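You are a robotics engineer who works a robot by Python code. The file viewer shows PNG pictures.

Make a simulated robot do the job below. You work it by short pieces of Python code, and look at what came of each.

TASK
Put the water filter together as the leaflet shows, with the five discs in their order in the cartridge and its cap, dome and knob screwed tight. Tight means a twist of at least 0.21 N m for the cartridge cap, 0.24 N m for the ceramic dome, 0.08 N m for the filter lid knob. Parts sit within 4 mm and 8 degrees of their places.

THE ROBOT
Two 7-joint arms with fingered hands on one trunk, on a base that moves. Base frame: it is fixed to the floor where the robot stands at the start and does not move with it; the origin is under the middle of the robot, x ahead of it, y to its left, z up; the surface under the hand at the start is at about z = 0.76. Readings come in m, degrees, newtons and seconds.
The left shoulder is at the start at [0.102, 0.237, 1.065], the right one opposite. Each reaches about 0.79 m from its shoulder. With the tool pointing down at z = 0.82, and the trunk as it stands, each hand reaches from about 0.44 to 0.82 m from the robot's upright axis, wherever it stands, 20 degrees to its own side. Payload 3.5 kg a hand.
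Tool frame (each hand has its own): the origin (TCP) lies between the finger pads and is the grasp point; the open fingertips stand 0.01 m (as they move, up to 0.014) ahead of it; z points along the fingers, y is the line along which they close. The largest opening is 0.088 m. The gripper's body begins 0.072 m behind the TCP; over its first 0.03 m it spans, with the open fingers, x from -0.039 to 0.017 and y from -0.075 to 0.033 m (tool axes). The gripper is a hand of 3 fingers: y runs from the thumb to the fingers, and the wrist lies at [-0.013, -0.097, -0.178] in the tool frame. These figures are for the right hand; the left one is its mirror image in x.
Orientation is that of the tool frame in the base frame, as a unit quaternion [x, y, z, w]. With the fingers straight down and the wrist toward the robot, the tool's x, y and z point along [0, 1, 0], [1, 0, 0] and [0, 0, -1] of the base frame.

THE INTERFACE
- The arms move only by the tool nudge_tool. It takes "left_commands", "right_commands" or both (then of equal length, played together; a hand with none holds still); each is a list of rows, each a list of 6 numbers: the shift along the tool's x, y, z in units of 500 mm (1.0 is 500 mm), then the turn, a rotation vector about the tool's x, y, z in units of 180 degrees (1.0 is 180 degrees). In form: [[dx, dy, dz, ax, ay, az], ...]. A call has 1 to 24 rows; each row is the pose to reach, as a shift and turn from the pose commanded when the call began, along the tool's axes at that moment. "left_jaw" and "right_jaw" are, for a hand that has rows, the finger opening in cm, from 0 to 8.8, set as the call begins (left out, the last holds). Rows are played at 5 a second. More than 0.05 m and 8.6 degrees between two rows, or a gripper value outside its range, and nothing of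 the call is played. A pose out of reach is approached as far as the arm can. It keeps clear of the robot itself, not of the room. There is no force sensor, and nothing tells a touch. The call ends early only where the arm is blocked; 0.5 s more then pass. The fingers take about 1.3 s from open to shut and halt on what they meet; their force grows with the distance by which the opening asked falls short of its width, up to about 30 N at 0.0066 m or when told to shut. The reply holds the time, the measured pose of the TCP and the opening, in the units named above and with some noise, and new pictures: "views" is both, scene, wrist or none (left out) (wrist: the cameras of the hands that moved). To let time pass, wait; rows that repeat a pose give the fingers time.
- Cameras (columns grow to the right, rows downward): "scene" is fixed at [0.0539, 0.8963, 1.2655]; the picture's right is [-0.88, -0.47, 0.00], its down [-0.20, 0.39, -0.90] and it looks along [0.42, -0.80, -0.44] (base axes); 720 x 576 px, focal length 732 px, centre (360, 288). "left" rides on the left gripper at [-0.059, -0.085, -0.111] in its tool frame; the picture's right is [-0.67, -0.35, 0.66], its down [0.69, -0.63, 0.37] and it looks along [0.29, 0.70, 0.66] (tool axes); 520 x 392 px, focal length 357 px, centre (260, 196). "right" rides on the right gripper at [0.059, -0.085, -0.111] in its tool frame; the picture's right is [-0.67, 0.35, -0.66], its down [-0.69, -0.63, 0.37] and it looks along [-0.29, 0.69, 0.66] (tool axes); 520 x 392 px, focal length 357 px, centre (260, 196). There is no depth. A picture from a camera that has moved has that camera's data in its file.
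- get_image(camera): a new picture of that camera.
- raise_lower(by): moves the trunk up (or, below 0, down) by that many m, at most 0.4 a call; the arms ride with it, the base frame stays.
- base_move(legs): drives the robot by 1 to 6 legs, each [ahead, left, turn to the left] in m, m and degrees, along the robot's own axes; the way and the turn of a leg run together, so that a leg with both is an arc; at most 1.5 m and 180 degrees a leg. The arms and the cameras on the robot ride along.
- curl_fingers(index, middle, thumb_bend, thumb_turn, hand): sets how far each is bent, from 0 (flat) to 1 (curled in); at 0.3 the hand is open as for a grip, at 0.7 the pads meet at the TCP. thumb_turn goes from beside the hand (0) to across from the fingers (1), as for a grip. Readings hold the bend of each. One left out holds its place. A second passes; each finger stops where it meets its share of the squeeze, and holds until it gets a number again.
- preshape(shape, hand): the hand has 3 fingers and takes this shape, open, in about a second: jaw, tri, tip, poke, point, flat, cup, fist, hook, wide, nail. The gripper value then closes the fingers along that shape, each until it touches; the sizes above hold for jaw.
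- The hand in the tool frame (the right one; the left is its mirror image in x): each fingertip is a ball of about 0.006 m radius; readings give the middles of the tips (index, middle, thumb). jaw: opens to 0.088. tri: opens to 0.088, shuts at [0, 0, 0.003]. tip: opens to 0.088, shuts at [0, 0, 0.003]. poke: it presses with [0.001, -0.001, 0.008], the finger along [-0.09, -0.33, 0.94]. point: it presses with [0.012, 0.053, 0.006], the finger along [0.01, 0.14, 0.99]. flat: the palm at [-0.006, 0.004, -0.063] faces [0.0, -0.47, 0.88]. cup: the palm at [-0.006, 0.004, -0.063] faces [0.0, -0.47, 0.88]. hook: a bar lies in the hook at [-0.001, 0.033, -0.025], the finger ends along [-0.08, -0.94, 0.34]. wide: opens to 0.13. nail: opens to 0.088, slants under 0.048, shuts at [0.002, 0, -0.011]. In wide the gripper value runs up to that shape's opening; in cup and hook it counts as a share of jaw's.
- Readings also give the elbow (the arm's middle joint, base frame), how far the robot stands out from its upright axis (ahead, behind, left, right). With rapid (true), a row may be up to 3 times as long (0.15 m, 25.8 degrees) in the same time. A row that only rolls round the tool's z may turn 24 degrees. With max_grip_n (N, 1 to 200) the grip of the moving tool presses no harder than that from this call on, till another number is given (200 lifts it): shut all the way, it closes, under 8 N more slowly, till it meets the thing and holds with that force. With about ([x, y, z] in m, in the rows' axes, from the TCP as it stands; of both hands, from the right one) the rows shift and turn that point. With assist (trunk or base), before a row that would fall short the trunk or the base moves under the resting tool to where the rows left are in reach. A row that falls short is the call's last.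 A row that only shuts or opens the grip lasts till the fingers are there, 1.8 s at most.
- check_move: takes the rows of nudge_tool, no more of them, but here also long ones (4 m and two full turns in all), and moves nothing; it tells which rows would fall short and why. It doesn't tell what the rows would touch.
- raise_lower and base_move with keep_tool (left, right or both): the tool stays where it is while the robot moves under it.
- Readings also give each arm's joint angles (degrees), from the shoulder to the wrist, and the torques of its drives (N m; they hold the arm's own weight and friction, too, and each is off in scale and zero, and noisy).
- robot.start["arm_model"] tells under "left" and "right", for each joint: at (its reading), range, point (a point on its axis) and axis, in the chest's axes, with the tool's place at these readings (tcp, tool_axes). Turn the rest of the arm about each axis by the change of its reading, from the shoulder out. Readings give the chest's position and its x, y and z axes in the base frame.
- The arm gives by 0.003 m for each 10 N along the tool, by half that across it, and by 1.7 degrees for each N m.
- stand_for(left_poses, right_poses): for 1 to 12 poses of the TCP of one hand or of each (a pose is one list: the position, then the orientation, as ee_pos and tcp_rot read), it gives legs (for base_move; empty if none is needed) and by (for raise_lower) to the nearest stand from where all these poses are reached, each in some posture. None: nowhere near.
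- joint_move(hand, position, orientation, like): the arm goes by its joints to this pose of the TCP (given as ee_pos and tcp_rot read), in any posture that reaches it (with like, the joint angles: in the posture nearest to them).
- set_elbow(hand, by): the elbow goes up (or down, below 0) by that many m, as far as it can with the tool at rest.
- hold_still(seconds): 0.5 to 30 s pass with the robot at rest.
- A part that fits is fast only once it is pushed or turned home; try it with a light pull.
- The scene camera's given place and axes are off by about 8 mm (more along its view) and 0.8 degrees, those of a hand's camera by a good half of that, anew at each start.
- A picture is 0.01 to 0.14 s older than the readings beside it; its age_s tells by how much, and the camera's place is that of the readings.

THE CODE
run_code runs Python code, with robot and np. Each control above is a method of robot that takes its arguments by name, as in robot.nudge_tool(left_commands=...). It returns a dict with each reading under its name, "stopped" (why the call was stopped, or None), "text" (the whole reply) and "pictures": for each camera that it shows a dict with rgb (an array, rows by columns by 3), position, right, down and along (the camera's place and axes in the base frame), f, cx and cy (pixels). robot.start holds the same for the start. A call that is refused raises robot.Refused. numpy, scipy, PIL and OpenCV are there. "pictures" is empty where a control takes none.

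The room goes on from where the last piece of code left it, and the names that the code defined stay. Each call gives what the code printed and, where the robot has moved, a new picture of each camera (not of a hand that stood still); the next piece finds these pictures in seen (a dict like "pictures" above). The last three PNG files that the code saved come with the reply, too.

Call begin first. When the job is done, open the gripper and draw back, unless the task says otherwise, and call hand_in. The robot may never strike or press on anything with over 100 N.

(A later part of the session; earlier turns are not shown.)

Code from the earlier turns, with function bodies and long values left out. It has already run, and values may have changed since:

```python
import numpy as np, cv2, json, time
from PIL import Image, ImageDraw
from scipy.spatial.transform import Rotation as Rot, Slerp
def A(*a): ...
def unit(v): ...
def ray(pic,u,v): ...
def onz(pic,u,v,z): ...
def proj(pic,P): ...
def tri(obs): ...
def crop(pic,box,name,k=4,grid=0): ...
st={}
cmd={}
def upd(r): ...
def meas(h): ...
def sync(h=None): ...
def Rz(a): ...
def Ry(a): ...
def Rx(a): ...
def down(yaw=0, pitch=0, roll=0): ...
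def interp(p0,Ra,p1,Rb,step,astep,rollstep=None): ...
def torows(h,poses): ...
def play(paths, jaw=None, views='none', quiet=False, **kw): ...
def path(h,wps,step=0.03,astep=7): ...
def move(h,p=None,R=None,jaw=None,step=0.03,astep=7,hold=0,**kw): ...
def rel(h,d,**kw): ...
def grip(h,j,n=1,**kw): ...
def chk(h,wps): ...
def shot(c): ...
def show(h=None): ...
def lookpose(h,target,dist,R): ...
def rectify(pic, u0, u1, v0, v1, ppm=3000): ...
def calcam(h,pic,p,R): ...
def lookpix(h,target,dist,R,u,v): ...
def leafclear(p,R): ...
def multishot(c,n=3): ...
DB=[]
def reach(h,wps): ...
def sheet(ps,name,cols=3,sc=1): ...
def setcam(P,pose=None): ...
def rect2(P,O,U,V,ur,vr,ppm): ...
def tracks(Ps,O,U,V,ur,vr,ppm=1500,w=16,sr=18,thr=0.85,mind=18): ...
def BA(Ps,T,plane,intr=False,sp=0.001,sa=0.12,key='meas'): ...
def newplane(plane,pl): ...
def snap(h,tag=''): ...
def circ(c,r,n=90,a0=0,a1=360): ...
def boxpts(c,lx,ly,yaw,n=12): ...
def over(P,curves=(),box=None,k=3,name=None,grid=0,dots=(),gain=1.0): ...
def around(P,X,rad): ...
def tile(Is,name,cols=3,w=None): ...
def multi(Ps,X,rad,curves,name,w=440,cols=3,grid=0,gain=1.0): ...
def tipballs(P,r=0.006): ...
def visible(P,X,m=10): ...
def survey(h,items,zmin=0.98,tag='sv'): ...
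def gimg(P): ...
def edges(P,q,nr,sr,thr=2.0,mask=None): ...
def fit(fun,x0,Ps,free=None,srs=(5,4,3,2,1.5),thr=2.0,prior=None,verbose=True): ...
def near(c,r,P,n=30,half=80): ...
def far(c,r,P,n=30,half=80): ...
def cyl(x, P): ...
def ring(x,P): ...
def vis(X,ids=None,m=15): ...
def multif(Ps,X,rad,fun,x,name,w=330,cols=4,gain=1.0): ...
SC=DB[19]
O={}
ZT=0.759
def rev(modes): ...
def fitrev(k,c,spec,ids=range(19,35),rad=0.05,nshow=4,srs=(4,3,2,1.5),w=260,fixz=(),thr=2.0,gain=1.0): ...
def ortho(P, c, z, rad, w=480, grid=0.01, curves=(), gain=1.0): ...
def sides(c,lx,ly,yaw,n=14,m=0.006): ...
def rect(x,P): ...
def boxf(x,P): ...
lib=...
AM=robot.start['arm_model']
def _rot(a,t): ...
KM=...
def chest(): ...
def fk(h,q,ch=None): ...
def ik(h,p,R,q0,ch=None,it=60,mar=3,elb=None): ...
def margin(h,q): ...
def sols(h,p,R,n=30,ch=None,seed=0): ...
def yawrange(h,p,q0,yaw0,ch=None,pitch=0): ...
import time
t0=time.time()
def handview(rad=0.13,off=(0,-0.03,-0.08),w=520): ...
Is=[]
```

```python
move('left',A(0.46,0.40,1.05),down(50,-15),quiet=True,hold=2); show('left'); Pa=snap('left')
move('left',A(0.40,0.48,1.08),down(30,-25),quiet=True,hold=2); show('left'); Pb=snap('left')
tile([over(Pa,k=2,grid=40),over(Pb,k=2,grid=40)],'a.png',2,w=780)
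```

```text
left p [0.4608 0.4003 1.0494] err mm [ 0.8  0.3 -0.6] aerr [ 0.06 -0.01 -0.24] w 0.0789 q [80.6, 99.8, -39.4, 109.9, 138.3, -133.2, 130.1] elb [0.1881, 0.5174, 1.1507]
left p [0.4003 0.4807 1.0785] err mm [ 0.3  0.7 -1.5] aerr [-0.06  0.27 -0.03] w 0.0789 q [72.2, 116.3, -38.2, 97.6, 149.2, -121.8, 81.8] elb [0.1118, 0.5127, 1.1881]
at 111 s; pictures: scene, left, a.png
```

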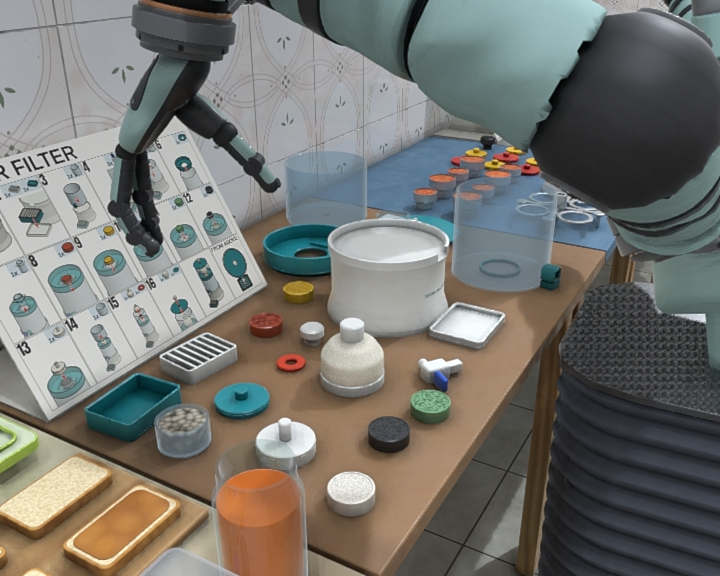

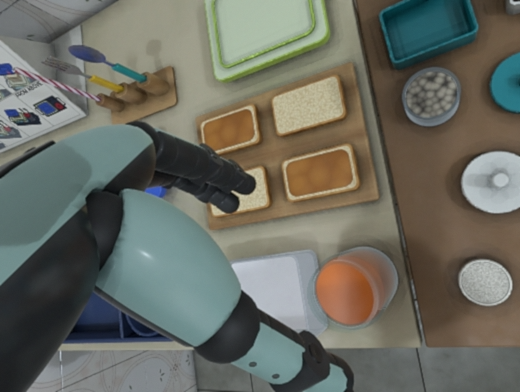

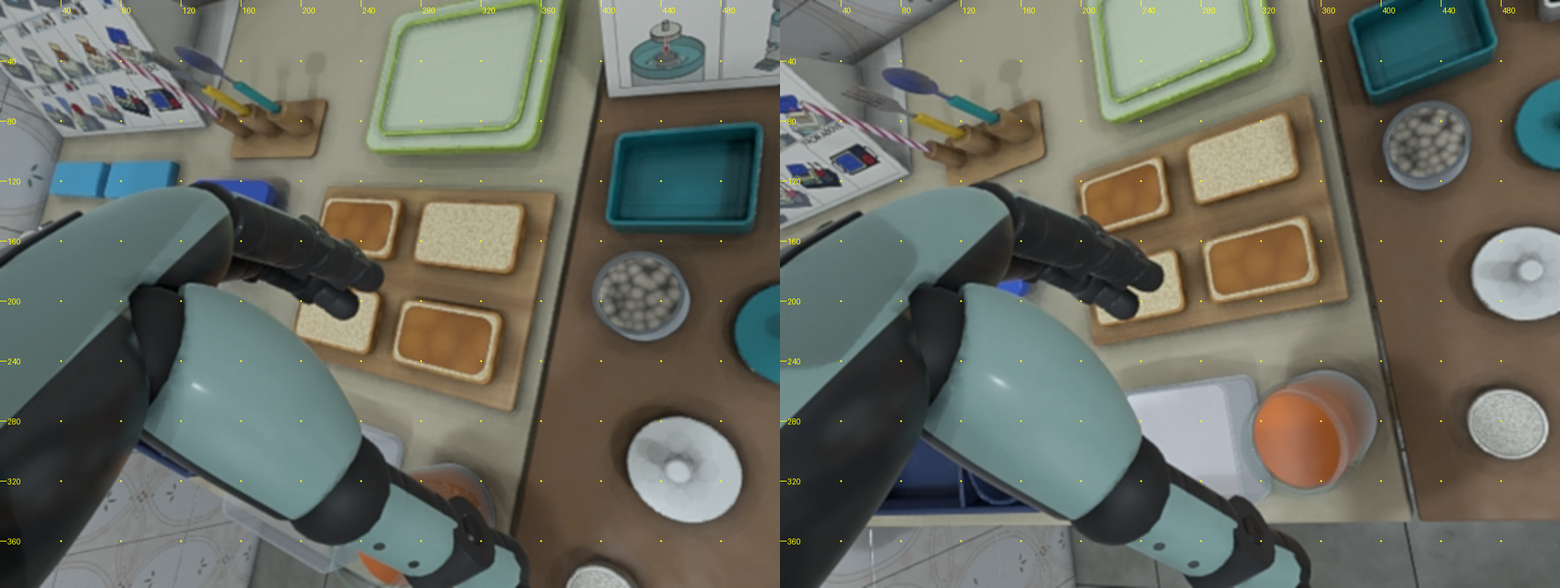

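```python
print(tri([(SC,257,465),(Pb,341,290)]))
lib=r'''
def settle(h,p=None,R=None,tol=0.0008,n=2,**kw):
    # bring the measured pose onto (p,R)
    p=A(p) if p is not None else cmd[h][0]; R=R if R is not None else cmd[h][1]
    move(h,p,R,quiet=True,hold=1,**kw)
    for i in range(n):
        e_=meas(h)[0]-p
        if np.linalg.norm(e_)<tol*1.5 or np.linalg.norm(e_)>0.008: break
        move(h,cmd[h][0]-0.8*e_,R,quiet=True,hold=1)
    return meas(h)[0]-p
def handmask(P):
    h=P['h']; m=np.ones((392,520),np.uint8)
    poly=np.array([(0,142),(60,128),(140,115),(165,135),(160,185),(200,215),(245,275),(215,345),(150,392),(0,392)])
    if h=='right': poly=np.array([(520,120),(390,98),(365,115),(370,175),(320,215),(272,270),(325,350),(390,392),(520,392)])
    cv2.fillPoly(m,[poly],0); p,R=P['meas']; T_=[proj(P,p+R.apply(t)) for t in P['tips']]
    k=(150,150) if h=='left' else (385,135); tb=(215,290) if h=='left' else (305,295)
    for t in T_[:2]: cv2.line(m,k,tuple(np.int32(t)),0,36)
    cv2.line(m,tb,tuple(np.int32(T_[2])),0,52)
    P['mask']=m; return P
def hs(h,tag=''): return handmask(snap(h,tag))
'''
open('lib7.py','w').write(lib); exec(lib)
g=O['grate']; Rg=down(g[5])
move('left',A(0.58,0.28,0.95),Rg,jaw=8.0,quiet=True); show('left')
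print(settle('left',A(g[0],g[1],0.83),Rg)); show('left')
P=hs('left'); x=fit(boxf,g,[P],free=[0,1,5],srs=(4,3,2,1.5)); over(P,boxf(x,P)+tipballs(P),k=2,name='a.png')
```

```text
(array([0.3554, 0.5103, 0.8796]), [array([-1.8,  0.1]), array([1.2, 1.2])])
left p [0.5801 0.2806 0.9491] err mm [ 0.1  0.6 -0.9] aerr [ 0.02  0.16 -0.32] w 0.0775 q [68.7, 77.7, -37.7, 107.7, 96.4, -85.9, 60.5] elb [0.2709, 0.4914, 1.0638]
[-0.0005 -0.0001 -0.0001]
left p [0.6283 0.2548 0.8299] err mm [-1.9556  0.2899  0.62  ] aerr [ 0.09  0.07 -0.16] w 0.0775 q [62.5, 62.5, -43.2, 95.7, 77.0, -75.1, 55.4] elb [0.2988, 0.4519, 0.9929]
   n 47 med 0.05 [  0.6298   0.2548   0.7794   0.0627   0.0828 -10.7905]
at 118 s; pictures: scene, left, a.png
```

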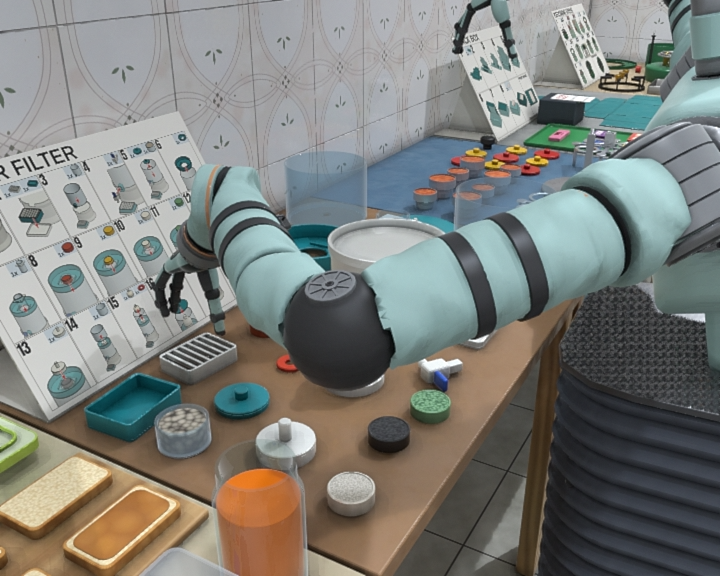

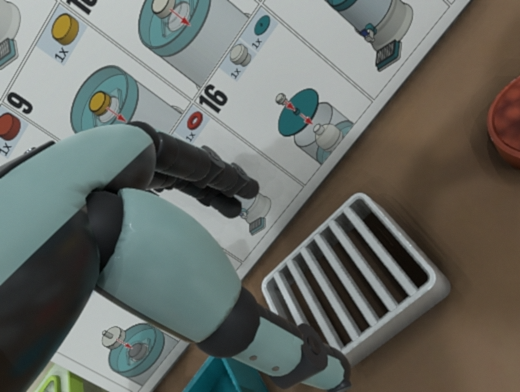

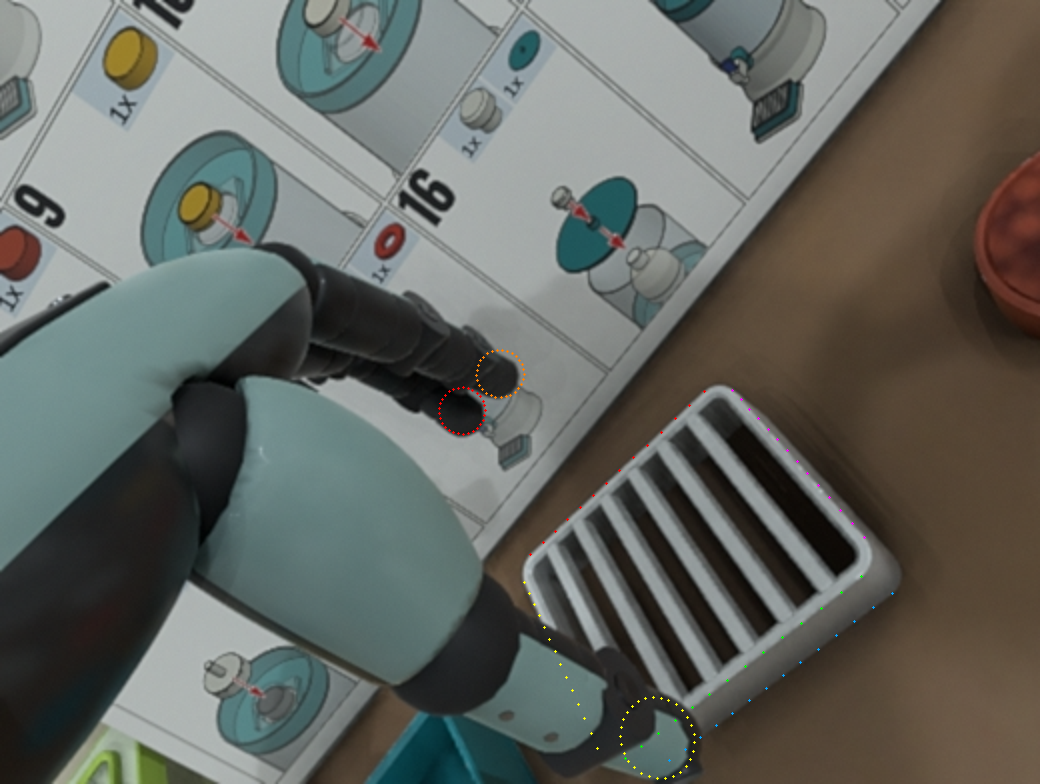

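```python
r=upd(robot.set_elbow(hand='left',by=0.08)); print(r['stopped']); show('left')
gp=A(0.6293,0.2548,0.7785)
settle('left',gp+A(0,0,0.015),Rg,step=0.015); 
print(settle('left',gp,Rg,step=0.008)); show('left')
r=grip('left',0,1,max_grip_n=10); show('left'); print(st['left_fingertips'])
P1=hs('left')
rel('left',(0,0,0.04),step=0.01,hold=1); show('left'); print(st['left_fingertips'])
P2=hs('left')
```

```text
None
left p [0.629  0.2556 0.8289] err mm [-1.2556  1.0899 -0.38  ] aerr [0.   0.   0.01] w 0.0775 q [80.8, 70.8, -72.0, 96.3, 79.0, -58.1, 59.7] elb [0.306, 0.4579, 1.0654]
[ 0.     -0.0003  0.0037]
left p [0.6293 0.2545 0.7822] err mm [-0.64 -3.82 13.38] aerr [ 0.58  2.71 -0.57] w 0.0776 q [77.3, 66.1, -73.1, 90.2, 77.6, -55.3, 56.2] elb [0.3191, 0.4471, 1.0405]
  off left [-1.44 -5.32 13.78] [ 0.6378  2.4624 -0.1556]
left p [0.6285 0.253  0.7826] err mm [-1.44 -5.32 13.78] aerr [ 0.64  2.46 -0.16] w 0.0365 q [77.2, 66.0, -73.1, 90.5, 77.1, -55.5, 57.1] elb [0.3191, 0.4471, 1.0405]
[[-0.0035, 0.0016, 0.0028], [0.0092, 0.001, 0.0009], [0.0021, -0.0504, 0.0003]]
left p [0.6294 0.2576 0.8081] err mm [-0.54 -0.72 -0.72] aerr [ 0.09  0.07 -0.24] w 0.0129 q [78.8, 69.8, -72.8, 95.2, 76.0, -55.4, 59.6] elb [0.311, 0.4589, 1.0558]
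[[-0.005, -0.0003, 0.0029], [0.0088, 0.0019, 0.0032], [0.0002, -0.0319, 0.0036]]
at 129 s; pictures: scene, left
```

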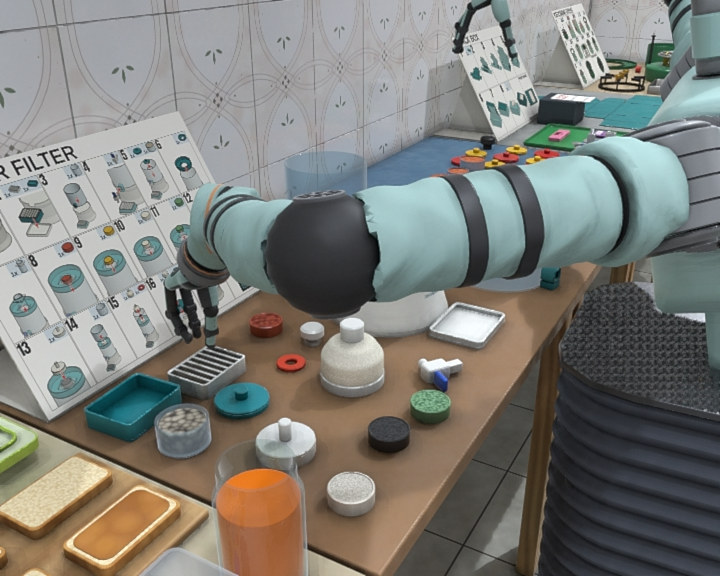

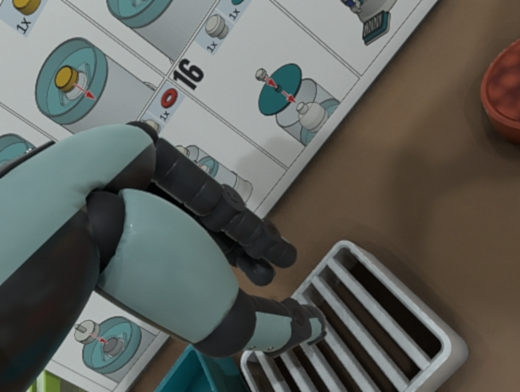

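```python
print(st['left_bend'], st['left_fingertips'], st['left_grip_width'])
a=over(P1,boxf(O['grate'],P1)+tipballs(P1),k=2); b=over(P2,tipballs(P2),k=2)
tile([a,b],'a.png',2,w=780)
P=snap('scene'); over(P,[circ(O['slid'][[0,1,5]],0.0324)]+boxf(O['grate'],P),(140,260,290,430),6,name='b.png')
```

```text
[0.71, 0.71, 0.55, 1.0] [[-0.005, -0.0003, 0.0029], [0.0088, 0.0019, 0.0032], [0.0002, -0.0319, 0.0036]] 0.0129
at 129 s; pictures: a.png, b.png
```

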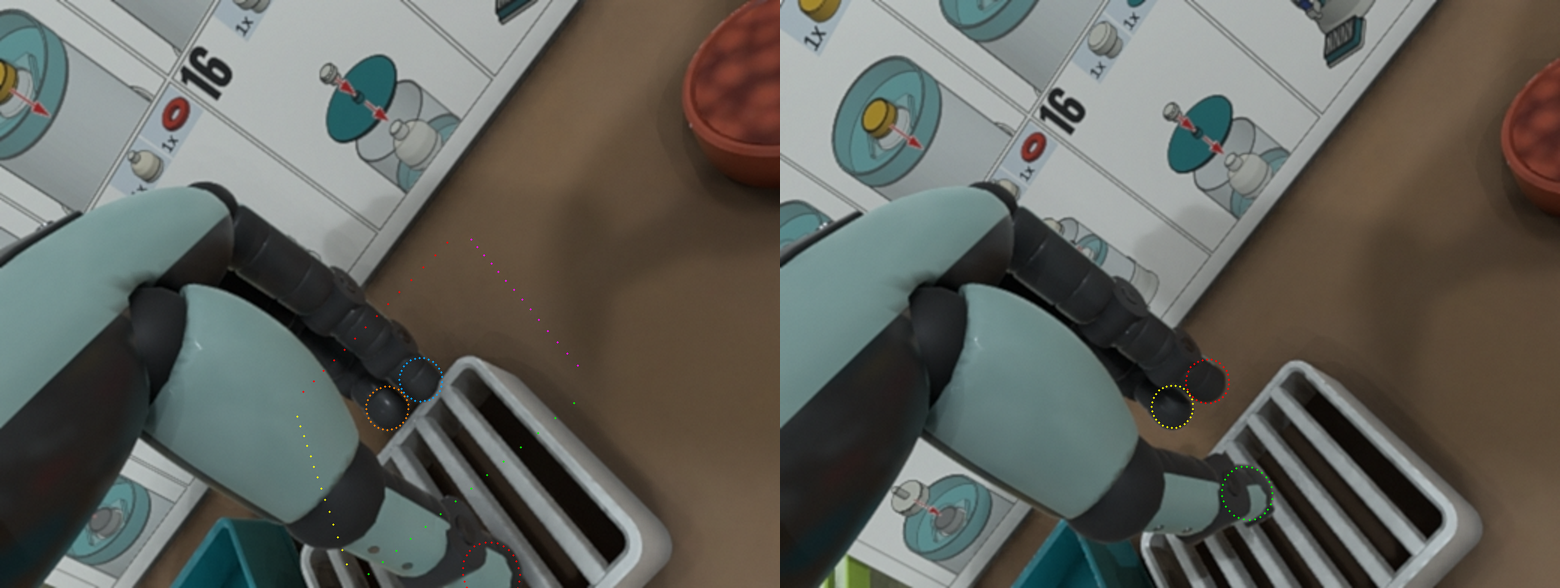

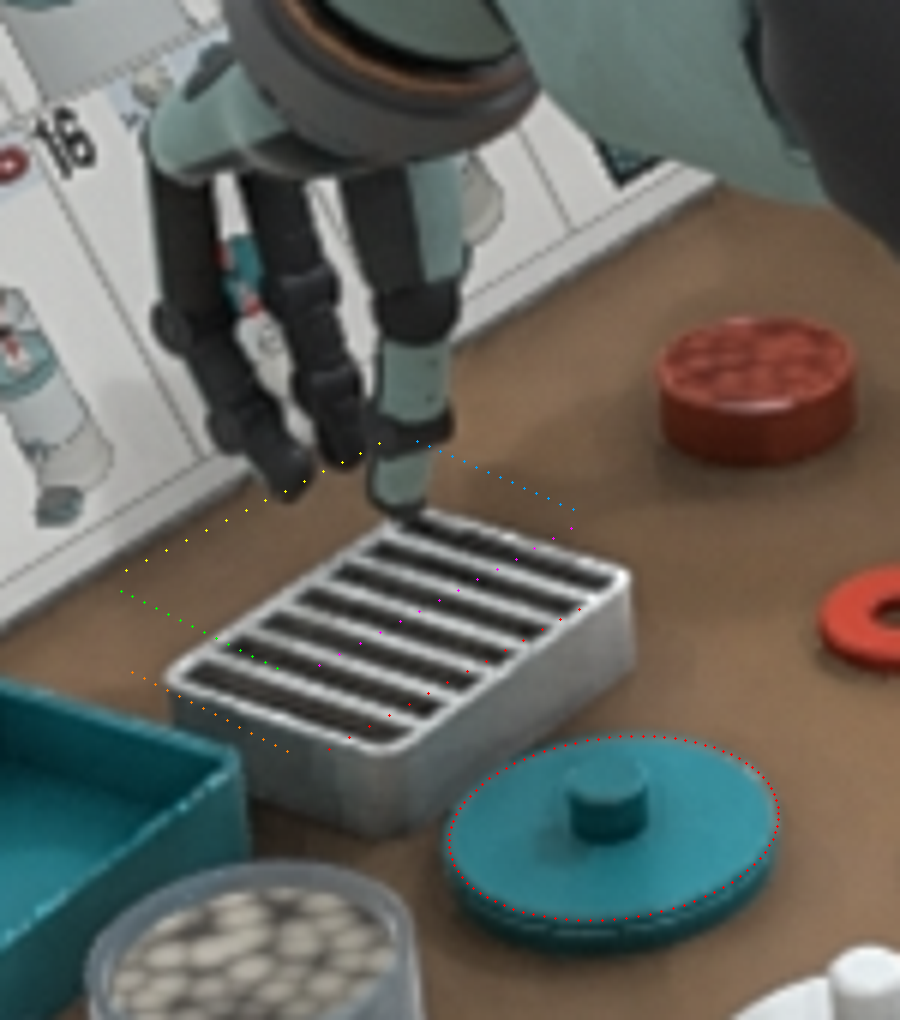

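```python
for P in DB[-8:]:
    if P['h']=='left': print(P['id'],P['meas'][0],P['tips'].tolist())
rel('left',(0,0,0.04))
for j in(8.8,8.0,6.0,8.0):
    r=grip('left',j,1); print(j,st['left_grip_width'],st['left_fingertips'],st['left_bend'],st['time_s'])
    r=grip('left',None,3); print('   ',st['left_grip_width'],st['left_fingertips'],st['left_bend'],st['time_s'])
print(r['text'])
```

```text
41 [0.4608 0.4003 1.0494] [[-0.0043, 0.0483, 0.0017], [0.0088, 0.0501, 0.0034], [-0.0001, -0.05, 0.0009]]
42 [0.4003 0.4807 1.0785] [[-0.0043, 0.0483, 0.0017], [0.0088, 0.0501, 0.0034], [-0.0001, -0.05, 0.0009]]
43 [0.6283 0.2548 0.8299] [[-0.0055, 0.0455, 0.0034], [0.0088, 0.0457, 0.0027], [0.0003, -0.0469, 0.0018]]
44 [0.6285 0.253  0.7826] [[-0.0035, 0.0016, 0.0028], [0.0092, 0.001, 0.0009], [0.0021, -0.0504, 0.0003]]
45 [0.6294 0.2576 0.8081] [[-0.005, -0.0003, 0.0029], [0.0088, 0.0019, 0.0032], [0.0002, -0.0319, 0.0036]]
8.8 0.0815 [[-0.0045, 0.0483, 0.0028], [0.0091, 0.0501, 0.0025], [0.0007, -0.0502, 0.0005]] [0.31, 0.3, 0.34, 0.97] 135.4
    0.0815 [[-0.0045, 0.0483, 0.0028], [0.0091, 0.0501, 0.0025], [0.0007, -0.0502, 0.0005]] [0.31, 0.3, 0.34, 0.97] 136.2
8.0 0.0788 [[-0.0053, 0.0465, 0.0035], [0.0092, 0.0456, 0.0029], [-0.0001, -0.0471, 0.0021]] [0.33, 0.33, 0.36, 0.97] 136.9
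    0.0788 [[-0.0044, 0.0459, 0.0019], [0.0092, 0.0456, 0.0029], [0.0002, -0.0455, 0.0019]] [0.33, 0.34, 0.36, 0.97] 137.6
6.0 0.0594 [[-0.0045, 0.0353, 0.0037], [0.0084, 0.0363, 0.0032], [0.0001, -0.0358, 0.0021]] [0.43, 0.43, 0.43, 0.99] 138.7
    0.059 [[-0.0045, 0.0353, 0.0037], [0.0084, 0.0363, 0.0032], [-0.0006, -0.0369, 0.0016]] [0.43, 0.43, 0.43, 0.99] 139.3
8.0 0.0806 [[-0.0044, 0.0466, 0.0026], [0.0086, 0.0464, 0.0035], [0.0005, -0.0469, 0.0016]] [0.33, 0.34, 0.33, 0.98] 140.1
    0.0806 [[-0.0044, 0.0466, 0.0026], [0.0086, 0.0464, 0.0035], [0.0005, -0.0469, 0.0016]] [0.33, 0.34, 0.33, 0.98] 140.8
time_s: 140.8
left_ee_pos: [0.6301, 0.258, 0.8469]
left_tcp_rot: [0.771, 0.636, 0.0, -0.001]
left_grip_width: 0.0806
left_shape: jaw
left_bend: [0.33, 0.34, 0.33, 0.98]
left_fingertips: [[-0.0044, 0.0466, 0.0026], [0.0086, 0.0464, 0.0035], [0.0005, -0.0469, 0.0016]]
left_joint angles: [82.5, 71.9, -71.5, 96.5, 82.1, -59.6, 58.5]
left_joint torques: [14.33, 3.94, 8.81, -0.4, -0.18, 0.13, -0.03]
left_elbow: [0.31, 0.4605, 1.0731]
right_ee_pos: [0.4507, -0.2989, 1.0977]
right_tcp_rot: [0.766, 0.643, 0.001, 0.0]
right_grip_width: 0.0879
right_shape: jaw
right_bend: [0.3, 0.3, 0.3, 0.97]
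right_fingertips: [[0.0056, 0.0487, 0.0012], [-0.0091, 0.0495, 0.0025], [0.0002, -0.0496, 0.0008]]
right_joint angles: [131.5, 102.6, -82.6, 126.1, -120.3, 103.7, -150.6]
right_joint torques: [6.15, -3.15, 4.11, -2.47, -0.22, -0.15, 0.01]
right_elbow: [0.1703, -0.5051, 1.1977]
left joints allow a turn about the tool's z of: [100.0, -120.0]
trunk travel left (down, up): [-0.15, 0.305]
robot x, y, heading: [-0.0026, 0.0024, 0.1]
stands out: [0.695, 0.234, 0.529, 0.576]
chest position: [0.0462, 0.0008, 1.0664]
chest axes: [[0.9695, 0.0, -0.2453], [0.0, 1.0, 0.0001], [0.2453, -0.0001, 0.9695]]
at 141 s; pictures: scene, left
```

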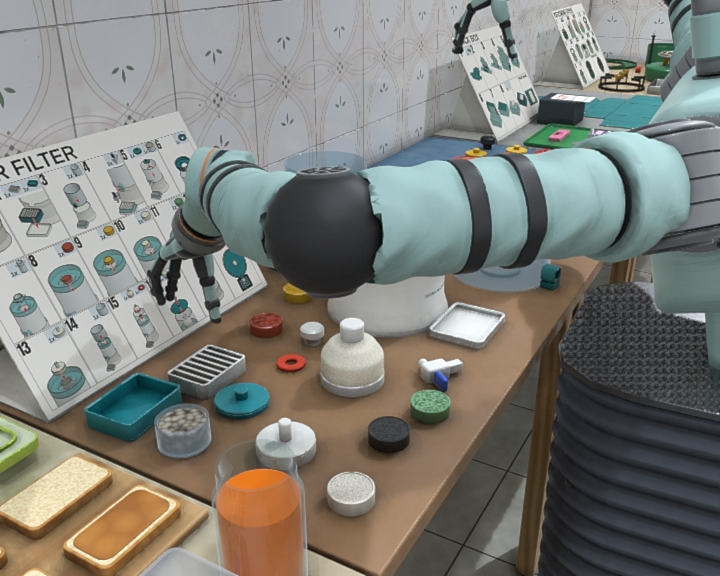

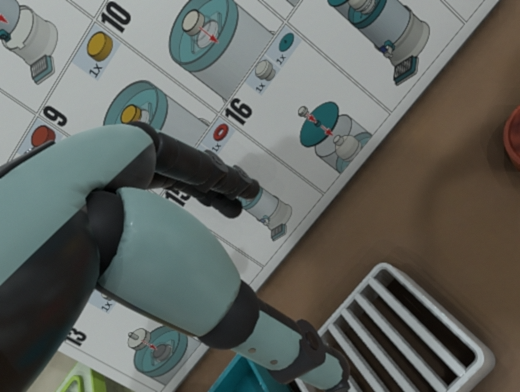

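```python
P=hs('left'); Sx=snap('scene')
x0=O['grate']+A(-0.034,0.008,0,0,0,0)
x=fit(boxf,x0,[P,Sx,P2],free=[0,1,5],srs=(8,6,4,3,2,1.5)); O['grate']=x
Rg=down(x[5])
move('left',A(x[0],x[1],0.83),Rg,jaw=8.0,hold=1); P=hs('left')
x=fit(boxf,x,[P],free=[0,1,5],srs=(4,3,2,1.5)); O['grate']=x
move('left',A(x[0],x[1],0.796),Rg,hold=1,step=0.012)
def err(h):
    p,R=meas(h); return (p-cmd[h][0])*1000, np.degrees((R*cmd[h][1].inv()).as_rotvec())
def line(h): 
    e_,a_=err(h); print('cmd',cmd[h][0],'e',e_.round(1),'a',a_.round(2),'w',st[h+'_grip_width'],'tq',st[h+'_joint torques'])
line('left')
for i in range(9):
    rel('left',(0,0,-0.002),hold=1,quiet=True); line('left')
    if err('left')[0][2]>2: break
P=hs('left'); Sx=snap('scene')
tile([over(P,boxf(x,P)+tipballs(P),k=2),over(Sx,[],(140,260,290,400),6)],'a.png',2,w=780)
```

```text
n 83 med 0.52 [ 0.5967  0.2661  0.7794  0.0627  0.0828 -7.8544]
   n 24 med 0.43 [ 0.5968  0.2661  0.7794  0.0627  0.0828 -7.8315]
cmd [0.5968 0.2661 0.796 ] e [-1.7  0.  -0.9] a [ 0.    0.   -0.17] w 0.0807 tq [12.66, 4.72, 8.49, 0.47, -0.27, 0.11, 0.01]
cmd [0.5968 0.2661 0.794 ] e [-0.7 -0.7 -1.5] a [ 0.09  0.08 -0.17] w 0.0807 tq [12.86, 4.66, 8.61, 0.48, -0.27, 0.09, 0.02]
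cmd [0.5968 0.2661 0.792 ] e [-0.9 -0.4 -1.2] a [ 0.09  0.08 -0.17] w 0.0807 tq [12.99, 4.81, 8.6, 0.58, -0.17, 0.12, -0.06]
cmd [0.5968 0.2661 0.79  ] e [-0.7  0.3  0. ] a [ 0.09  0.08 -0.17] w 0.0807 tq [12.96, 4.58, 8.5, 0.59, -0.23, 0.08, 0.01]
cmd [0.5968 0.2661 0.788 ] e [-2.2 -0.2 -1.1] a [ 0.09  0.08 -0.17] w 0.0807 tq [13.31, 4.1, 8.61, 0.22, -0.26, 0.04, 0.01]
cmd [0.5968 0.2661 0.786 ] e [-1.7  0.7 -1. ] a [ 0.09  0.08 -0.17] w 0.0807 tq [12.79, 4.2, 8.41, 0.14, -0.26, 0.03, 0.01]
cmd [0.5968 0.2661 0.784 ] e [-0.8  0.4 -0.9] a [ 0.09  0.08 -0.17] w 0.0807 tq [12.96, 4.5, 8.36, 0.32, -0.24, 0.1, 0.0]
cmd [0.5968 0.2661 0.782 ] e [-1.4  0.2 -0.9] a [ 0.09  0.08 -0.17] w 0.0807 tq [13.55, 4.42, 8.52, 0.23, -0.2, 0.07, -0.01]
cmd [0.5968 0.2661 0.78  ] e [-1.6 -0.2  0. ] a [ 0.09  0.08 -0.17] w 0.0807 tq [12.55, 4.89, 8.5, 0.82, -0.28, 0.13, 0.0]
cmd [0.5968 0.2661 0.778 ] e [-1.9  1.2 -1.3] a [ 0.09  0.08 -0.17] w 0.0807 tq [12.57, 4.96, 8.43, 0.66, -0.25, 0.12, -0.03]
at 148 s; pictures: scene, left, a.png
```

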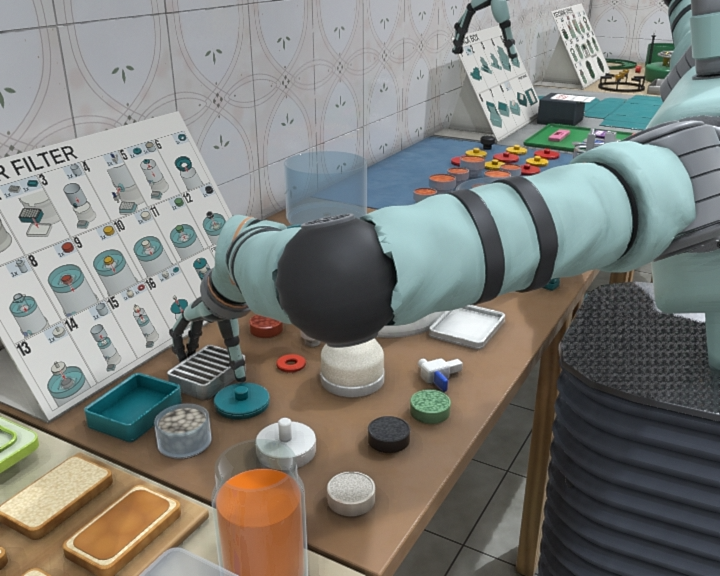

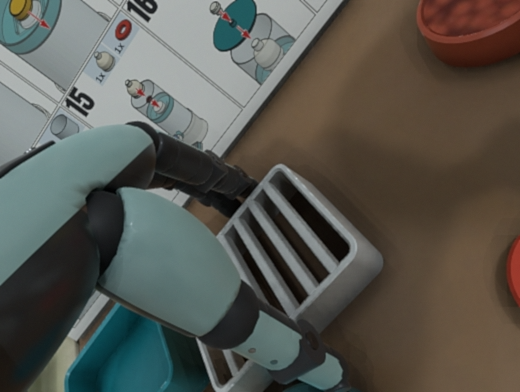

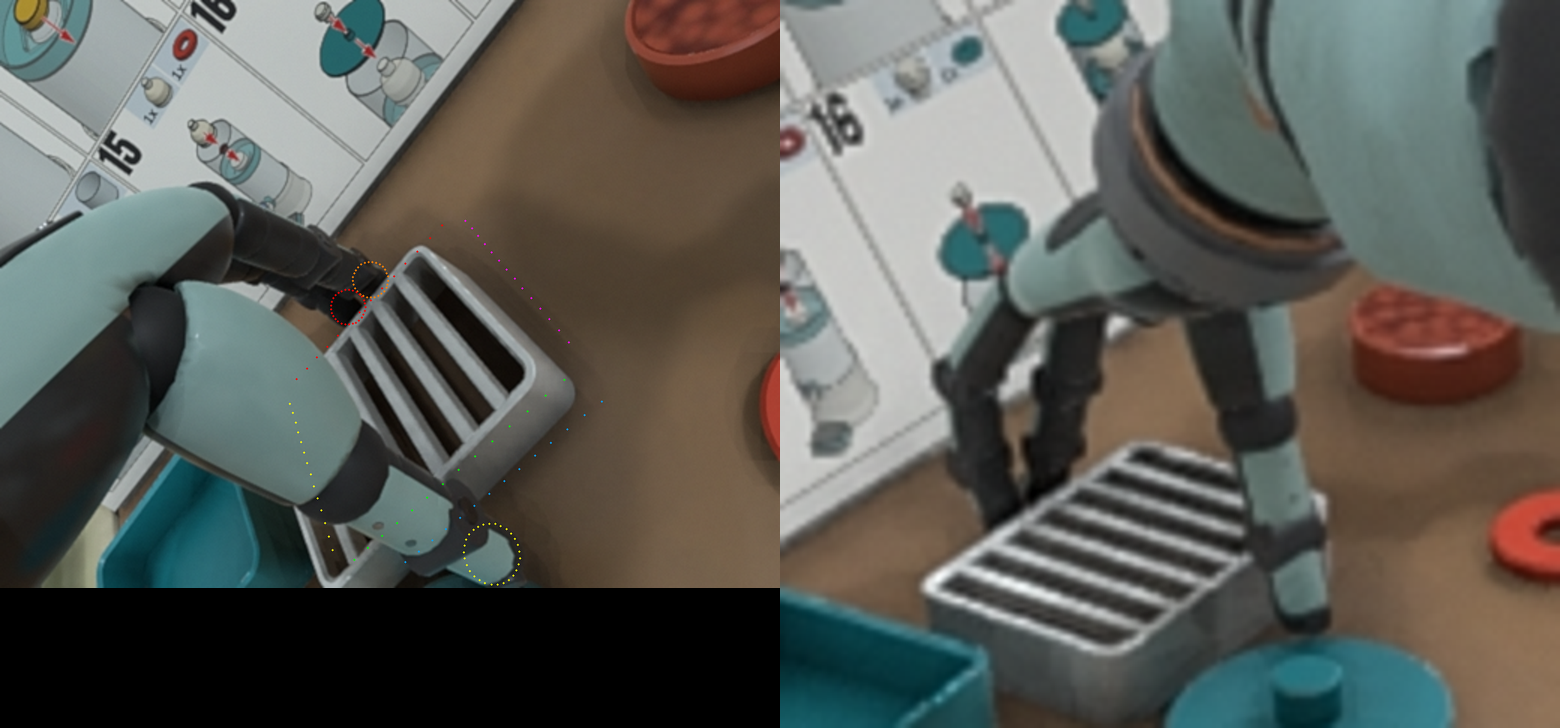

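```python
c1=onz(P,279,160,0.7795); c2=onz(P,359,247,0.7795); c3=onz(P,219,392,0.7795)
print(c1,c2,c3,(c1+c3)/2, np.degrees(np.arctan2(*(c1-c2)[[1,0]])))
x0=np.r_[((c1+c3)/2)[:2],0.7795,0.0627,0.0828,np.degrees(np.arctan2(*(c1-c2)[[1,0]]))]
x=fit(boxf,x0,[P,DB[-3],DB[-5],DB[-4]],free=[0,1,5],srs=(6,4,3,2,1.5)); O['grate']=x
print([q['id'] for q in (P,DB[-3],DB[-5],DB[-4])])
multif([P,DB[-3],DB[-5],DB[-4]],x[:3],0.07,boxf,x,'a.png',w=390)
p,R=meas('left'); print('grate centre in tool',R.inv().apply(x[:3]-p))
```

```text
[0.6268 0.2348 0.7795] [0.5667 0.2377 0.7795] [0.5704 0.3162 0.7795] [0.5986 0.2755 0.7795] -2.7587216458363564
   n 172 med 0.44 [ 0.5982  0.2747  0.7795  0.0627  0.0828 -1.8541]
[50, 49, 47, 48]
grate centre in tool [ 0.0078  0.0022 -0.0028]
at 148 s; pictures: a.png
```

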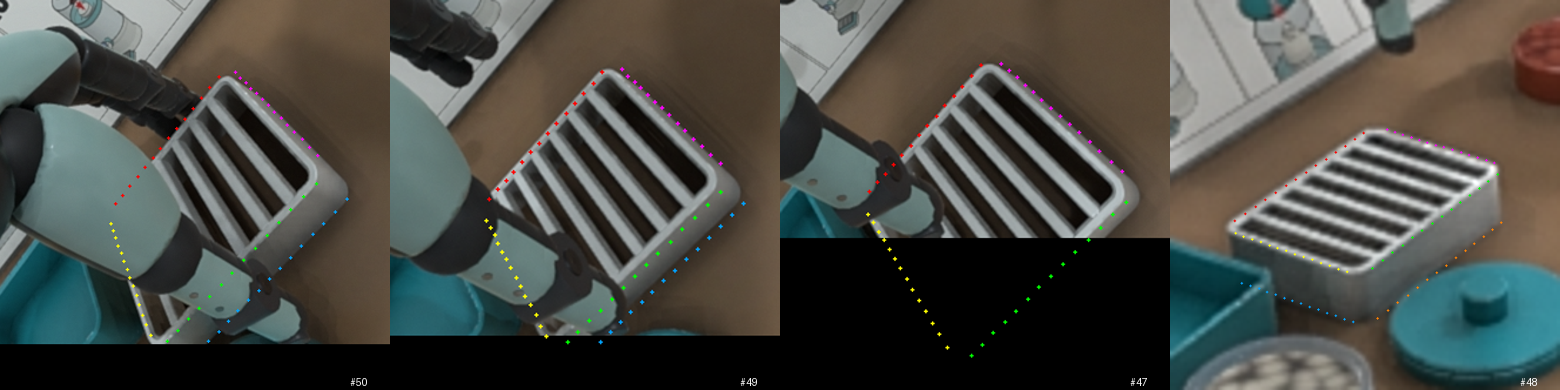

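```python
lib=r'''
def err(h):
    p,R=meas(h); return (p-cmd[h][0])*1000, np.degrees((R*cmd[h][1].inv()).as_rotvec())
def line(h,s=''): 
    e_,a_=err(h); print(s,h[0],'cmd',cmd[h][0],'e',e_.round(1),'a',a_.round(2),'w',st[h+'_grip_width'],'tq',st[h+'_joint torques'])
def descend(h,z,step=0.003,lim=2.0,verbose=False,alim=0.7):
    # go down in small steps; stop where the arm is held back
    e0,a0=err(h)
    while cmd[h][0][2]>z+1e-6:
        r=rel(h,(0,0,-min(step,cmd[h][0][2]-z)),hold=1,quiet=True)
        if verbose: line(h)
        e_,a_=err(h)
        if r['stopped'] or e_[2]>lim+min(0,e0[2])*0.5 or np.linalg.norm((a_-a0)[:2])>alim: line(h,'CONTACT'); return False
    if not verbose: line(h,'at')
    return True
'''
open('lib8.py','w').write(lib); exec(lib)
rel('left',(0,0,0.018),step=0.009)
Rg=down(-1.9); move('left',A(0.5995,0.2735,0.796),Rg,hold=1,step=0.005)
ok=descend('left',0.779,verbose=False)
if ok:
    Pa=hs('left'); print(st['left_fingertips'])
    grip('left',5.8,3,max_grip_n=10); line('left'); print(st['left_fingertips']); Pb=hs('left')
    tile([over(Pa,boxf(x,Pa)+tipballs(Pa),k=2),over(Pb,boxf(x,Pb)+tipballs(Pb),k=2)],'a.png',2,w=780)
```

```text
at l cmd [0.5995 0.2735 0.779 ] e [-1.6  1.8 -0.4] a [ 0.24 -0.09 -0.21] w 0.0807 tq [12.64, 4.81, 8.41, 0.7, -0.23, 0.08, -0.01]
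[[-0.0044, 0.0466, 0.0026], [0.0086, 0.0464, 0.0035], [0.0005, -0.0469, 0.0016]]
 l cmd [0.5995 0.2735 0.779 ] e [-1.6  1.9 -0.5] a [ 0.24 -0.09 -0.21] w 0.0584 tq [13.27, 4.49, 8.61, 0.42, -0.23, 0.07, -0.01]
[[-0.0055, 0.036, 0.0035], [0.0093, 0.0362, 0.0034], [0.0006, -0.0351, 0.0027]]
at 155 s; pictures: scene, left, a.png
```

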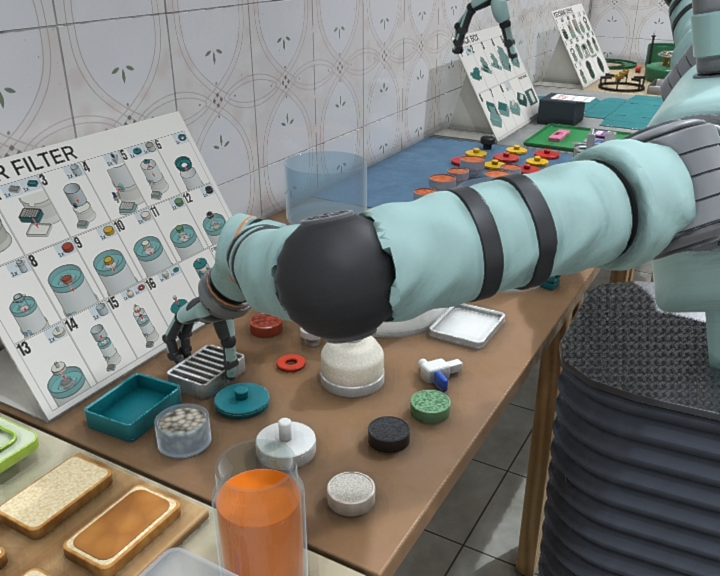

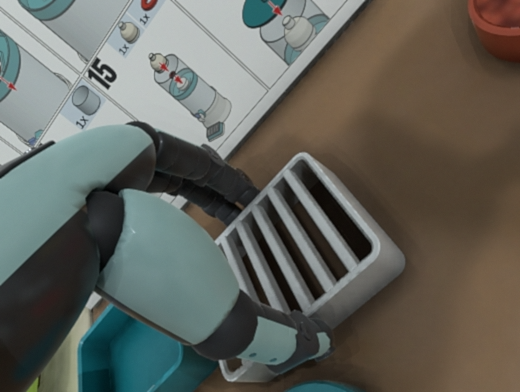

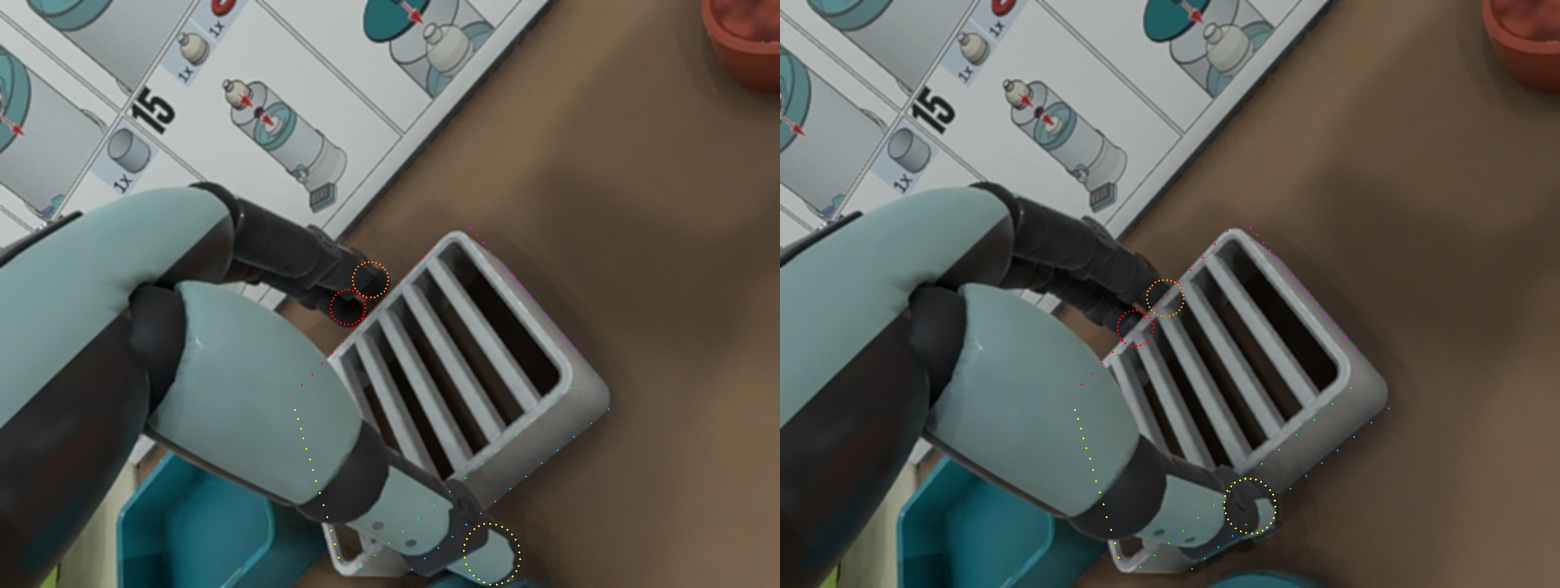

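```python
grip('left',5.2,2,max_grip_n=12); line('left'); print(st['left_fingertips'])
rel('left',(0,0,0.035),step=0.008,hold=1); line('left'); print(st['left_fingertips'])
Pb=hs('left'); Sx=snap('scene')
def box6(x,P):  # cx cy cz(top) lx ly yaw h rx ry
    Rm=Rot.from_rotvec(np.radians([x[7],x[8],0])); c=A(x[:3])
    top=sides((0,0,0),x[3],x[4],x[5]); bot=sides((0,0,-x[6]),x[3],x[4],x[5]); ns=Rz(x[5]).apply([[1,0,0],[0,1,0],[-1,0,0],[0,-1,0]])
    return [c+Rm.apply(t) for t in top]+[c+Rm.apply(b) for b,n in zip(bot,ns) if (P['position']-c-b.mean(0))@n>0.03]
x0=A(0.5985,0.2765,0.7795+0.035,0.061,0.081,-1.9,0.0205,0,0)
xg=fit(box6,x0,[Pb,Sx],free=[0,1,2,3,4,5,7,8],srs=(5,4,3,2,1.5))
multif([Pb,Sx],xg[:3],0.065,box6,xg,'a.png',w=700)
```

```text
l cmd [0.5995 0.2735 0.779 ] e [-1.5  1.9 -0.4] a [ 0.24 -0.09 -0.21] w 0.0581 tq [13.22, 4.56, 8.5, 0.43, -0.24, 0.08, -0.02]
[[-0.005, 0.0351, 0.004], [0.0085, 0.0359, 0.0038], [0.0006, -0.0351, 0.0027]]
 l cmd [0.5995 0.2735 0.814 ] e [-1.  0. -1.] a [ 0.16 -0.16 -0.21] w 0.0581 tq [13.72, 3.98, 8.54, -0.42, -0.19, 0.03, 0.0]
[[-0.005, 0.0351, 0.004], [0.0085, 0.0359, 0.0038], [0.0006, -0.0351, 0.0027]]
   n 111 med 0.37 [ 0.601   0.2759  0.8134  0.0649  0.0783 -0.7132  0.0205  4.7364  0.7611]
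at 157 s; pictures: scene, left, a.png
```

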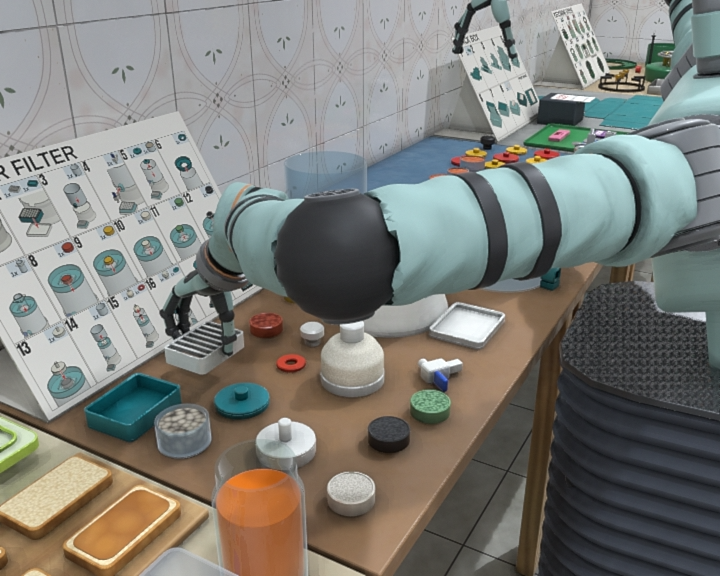

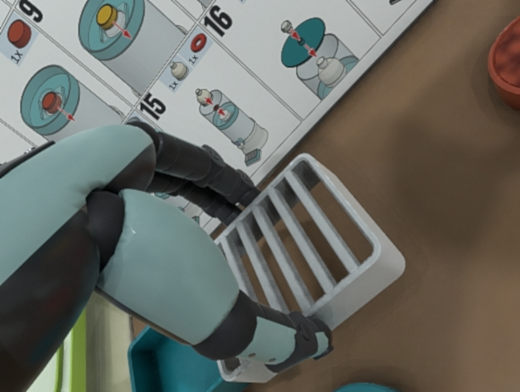

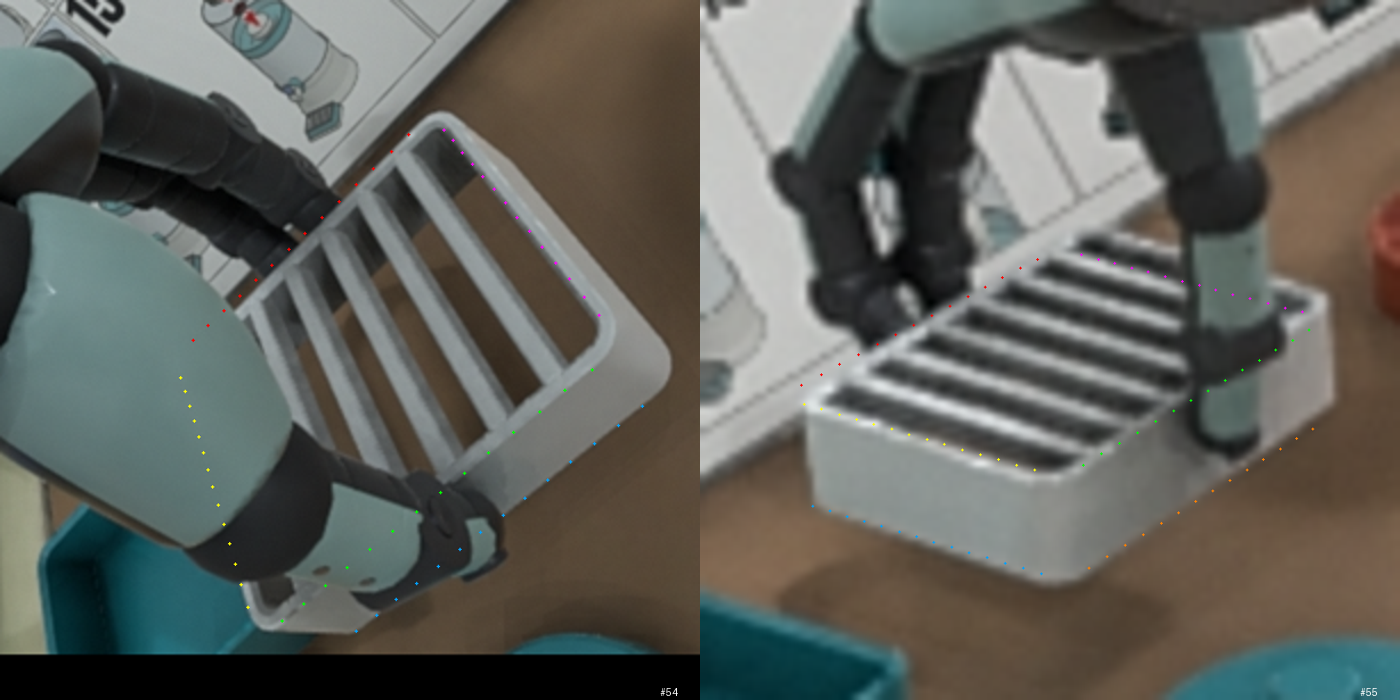

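```python
print(Pb['meas'][0])
I1=ortho(Pb,(0.5985,0.2765),Pb['meas'][0][2]+0.0012,0.055,w=700)
move('left',A(0.6233,0.372,0.825),down(0.7),hold=1,step=0.02); line('left')
Pc=hs('left'); print(Pc['meas'][0])
I2=ortho(DB[29],(0.6233,0.377),0.783,0.055,w=700)
tile([I1,I2],'a.png')
```

```text
[0.5985 0.2735 0.813 ]
 l cmd [0.6233 0.372  0.825 ] e [-1.8  1.2 -0.2] a [ 0.16 -0.16 -0.21] w 0.0582 tq [12.15, 5.57, 8.64, -0.1, -0.23, 0.14, -0.01]
[0.6215 0.3732 0.8248]
at 158 s; pictures: scene, left, a.png
```

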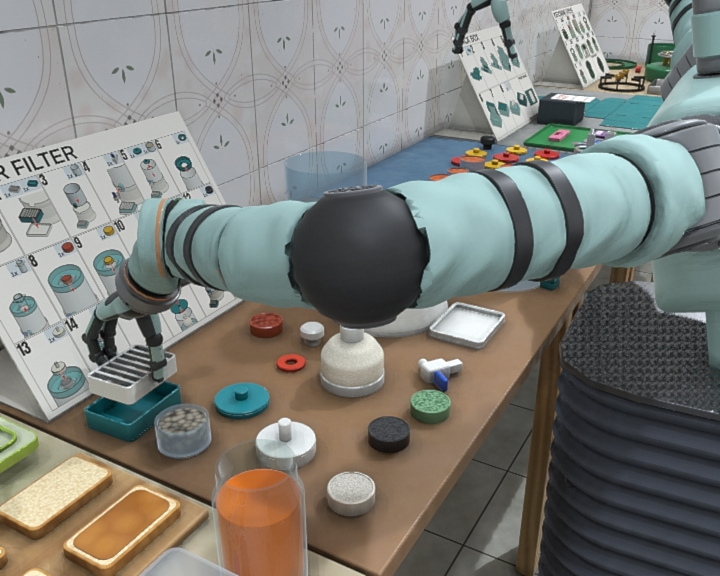

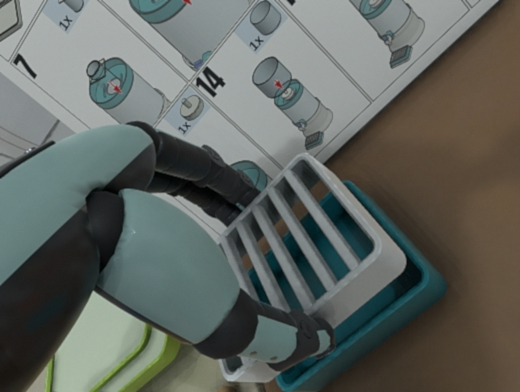

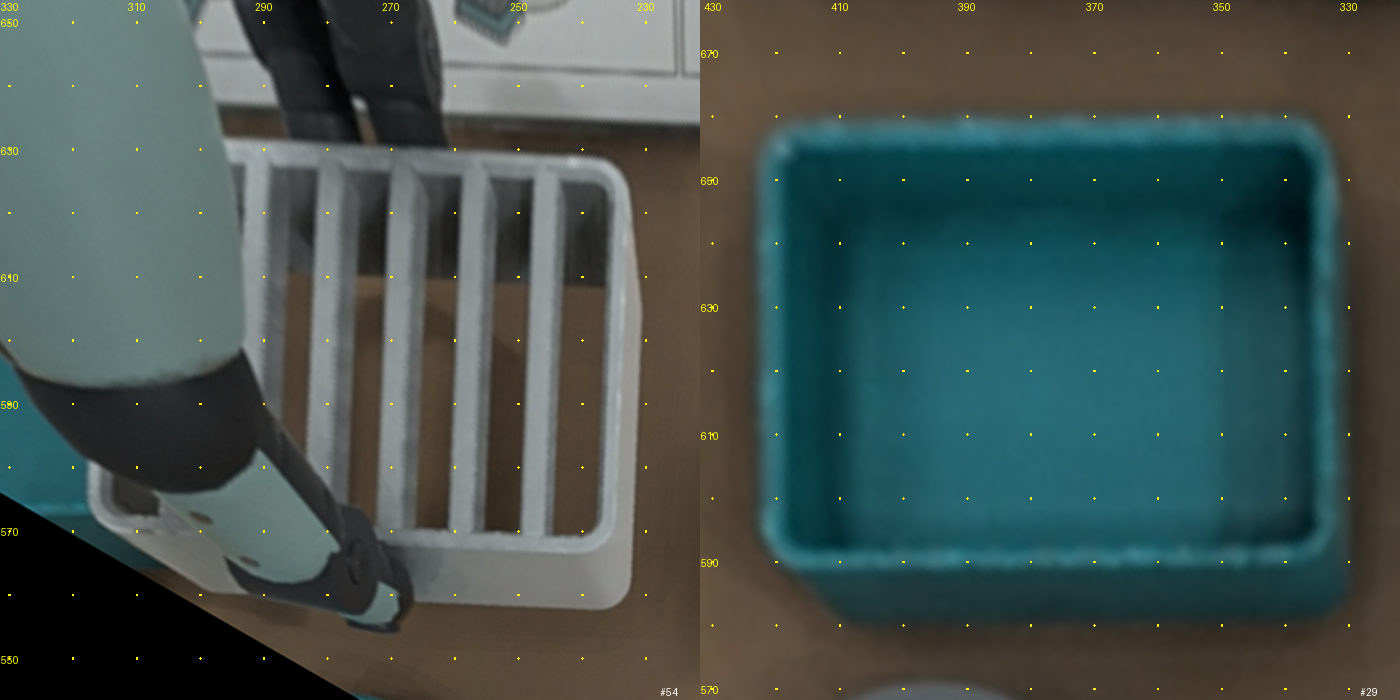

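```python
Rg=down(1.1)
move('left',A(0.6238+0.0015,0.3758-0.001,0.8065),Rg,hold=2,step=0.008); line('left')
Pc=hs('left'); Sx=snap('scene'); zt=Pc['meas'][0][2]+0.0012
tile([ortho(Pc,(0.6243,0.3775),zt,0.055,w=700),ortho(Pc,(0.6243,0.3775),0.783,0.055,w=700),crop(Sx,(75,345,195,445),None,6)],'a.png',2)
```

```text
l cmd [0.6253 0.3748 0.8065] e [-0.4  1.7  0. ] a [ 0.16 -0.16 -0.13] w 0.0582 tq [12.91, 5.4, 8.68, -0.59, -0.2, 0.13, -0.02]
at 160 s; pictures: scene, left, a.png
```

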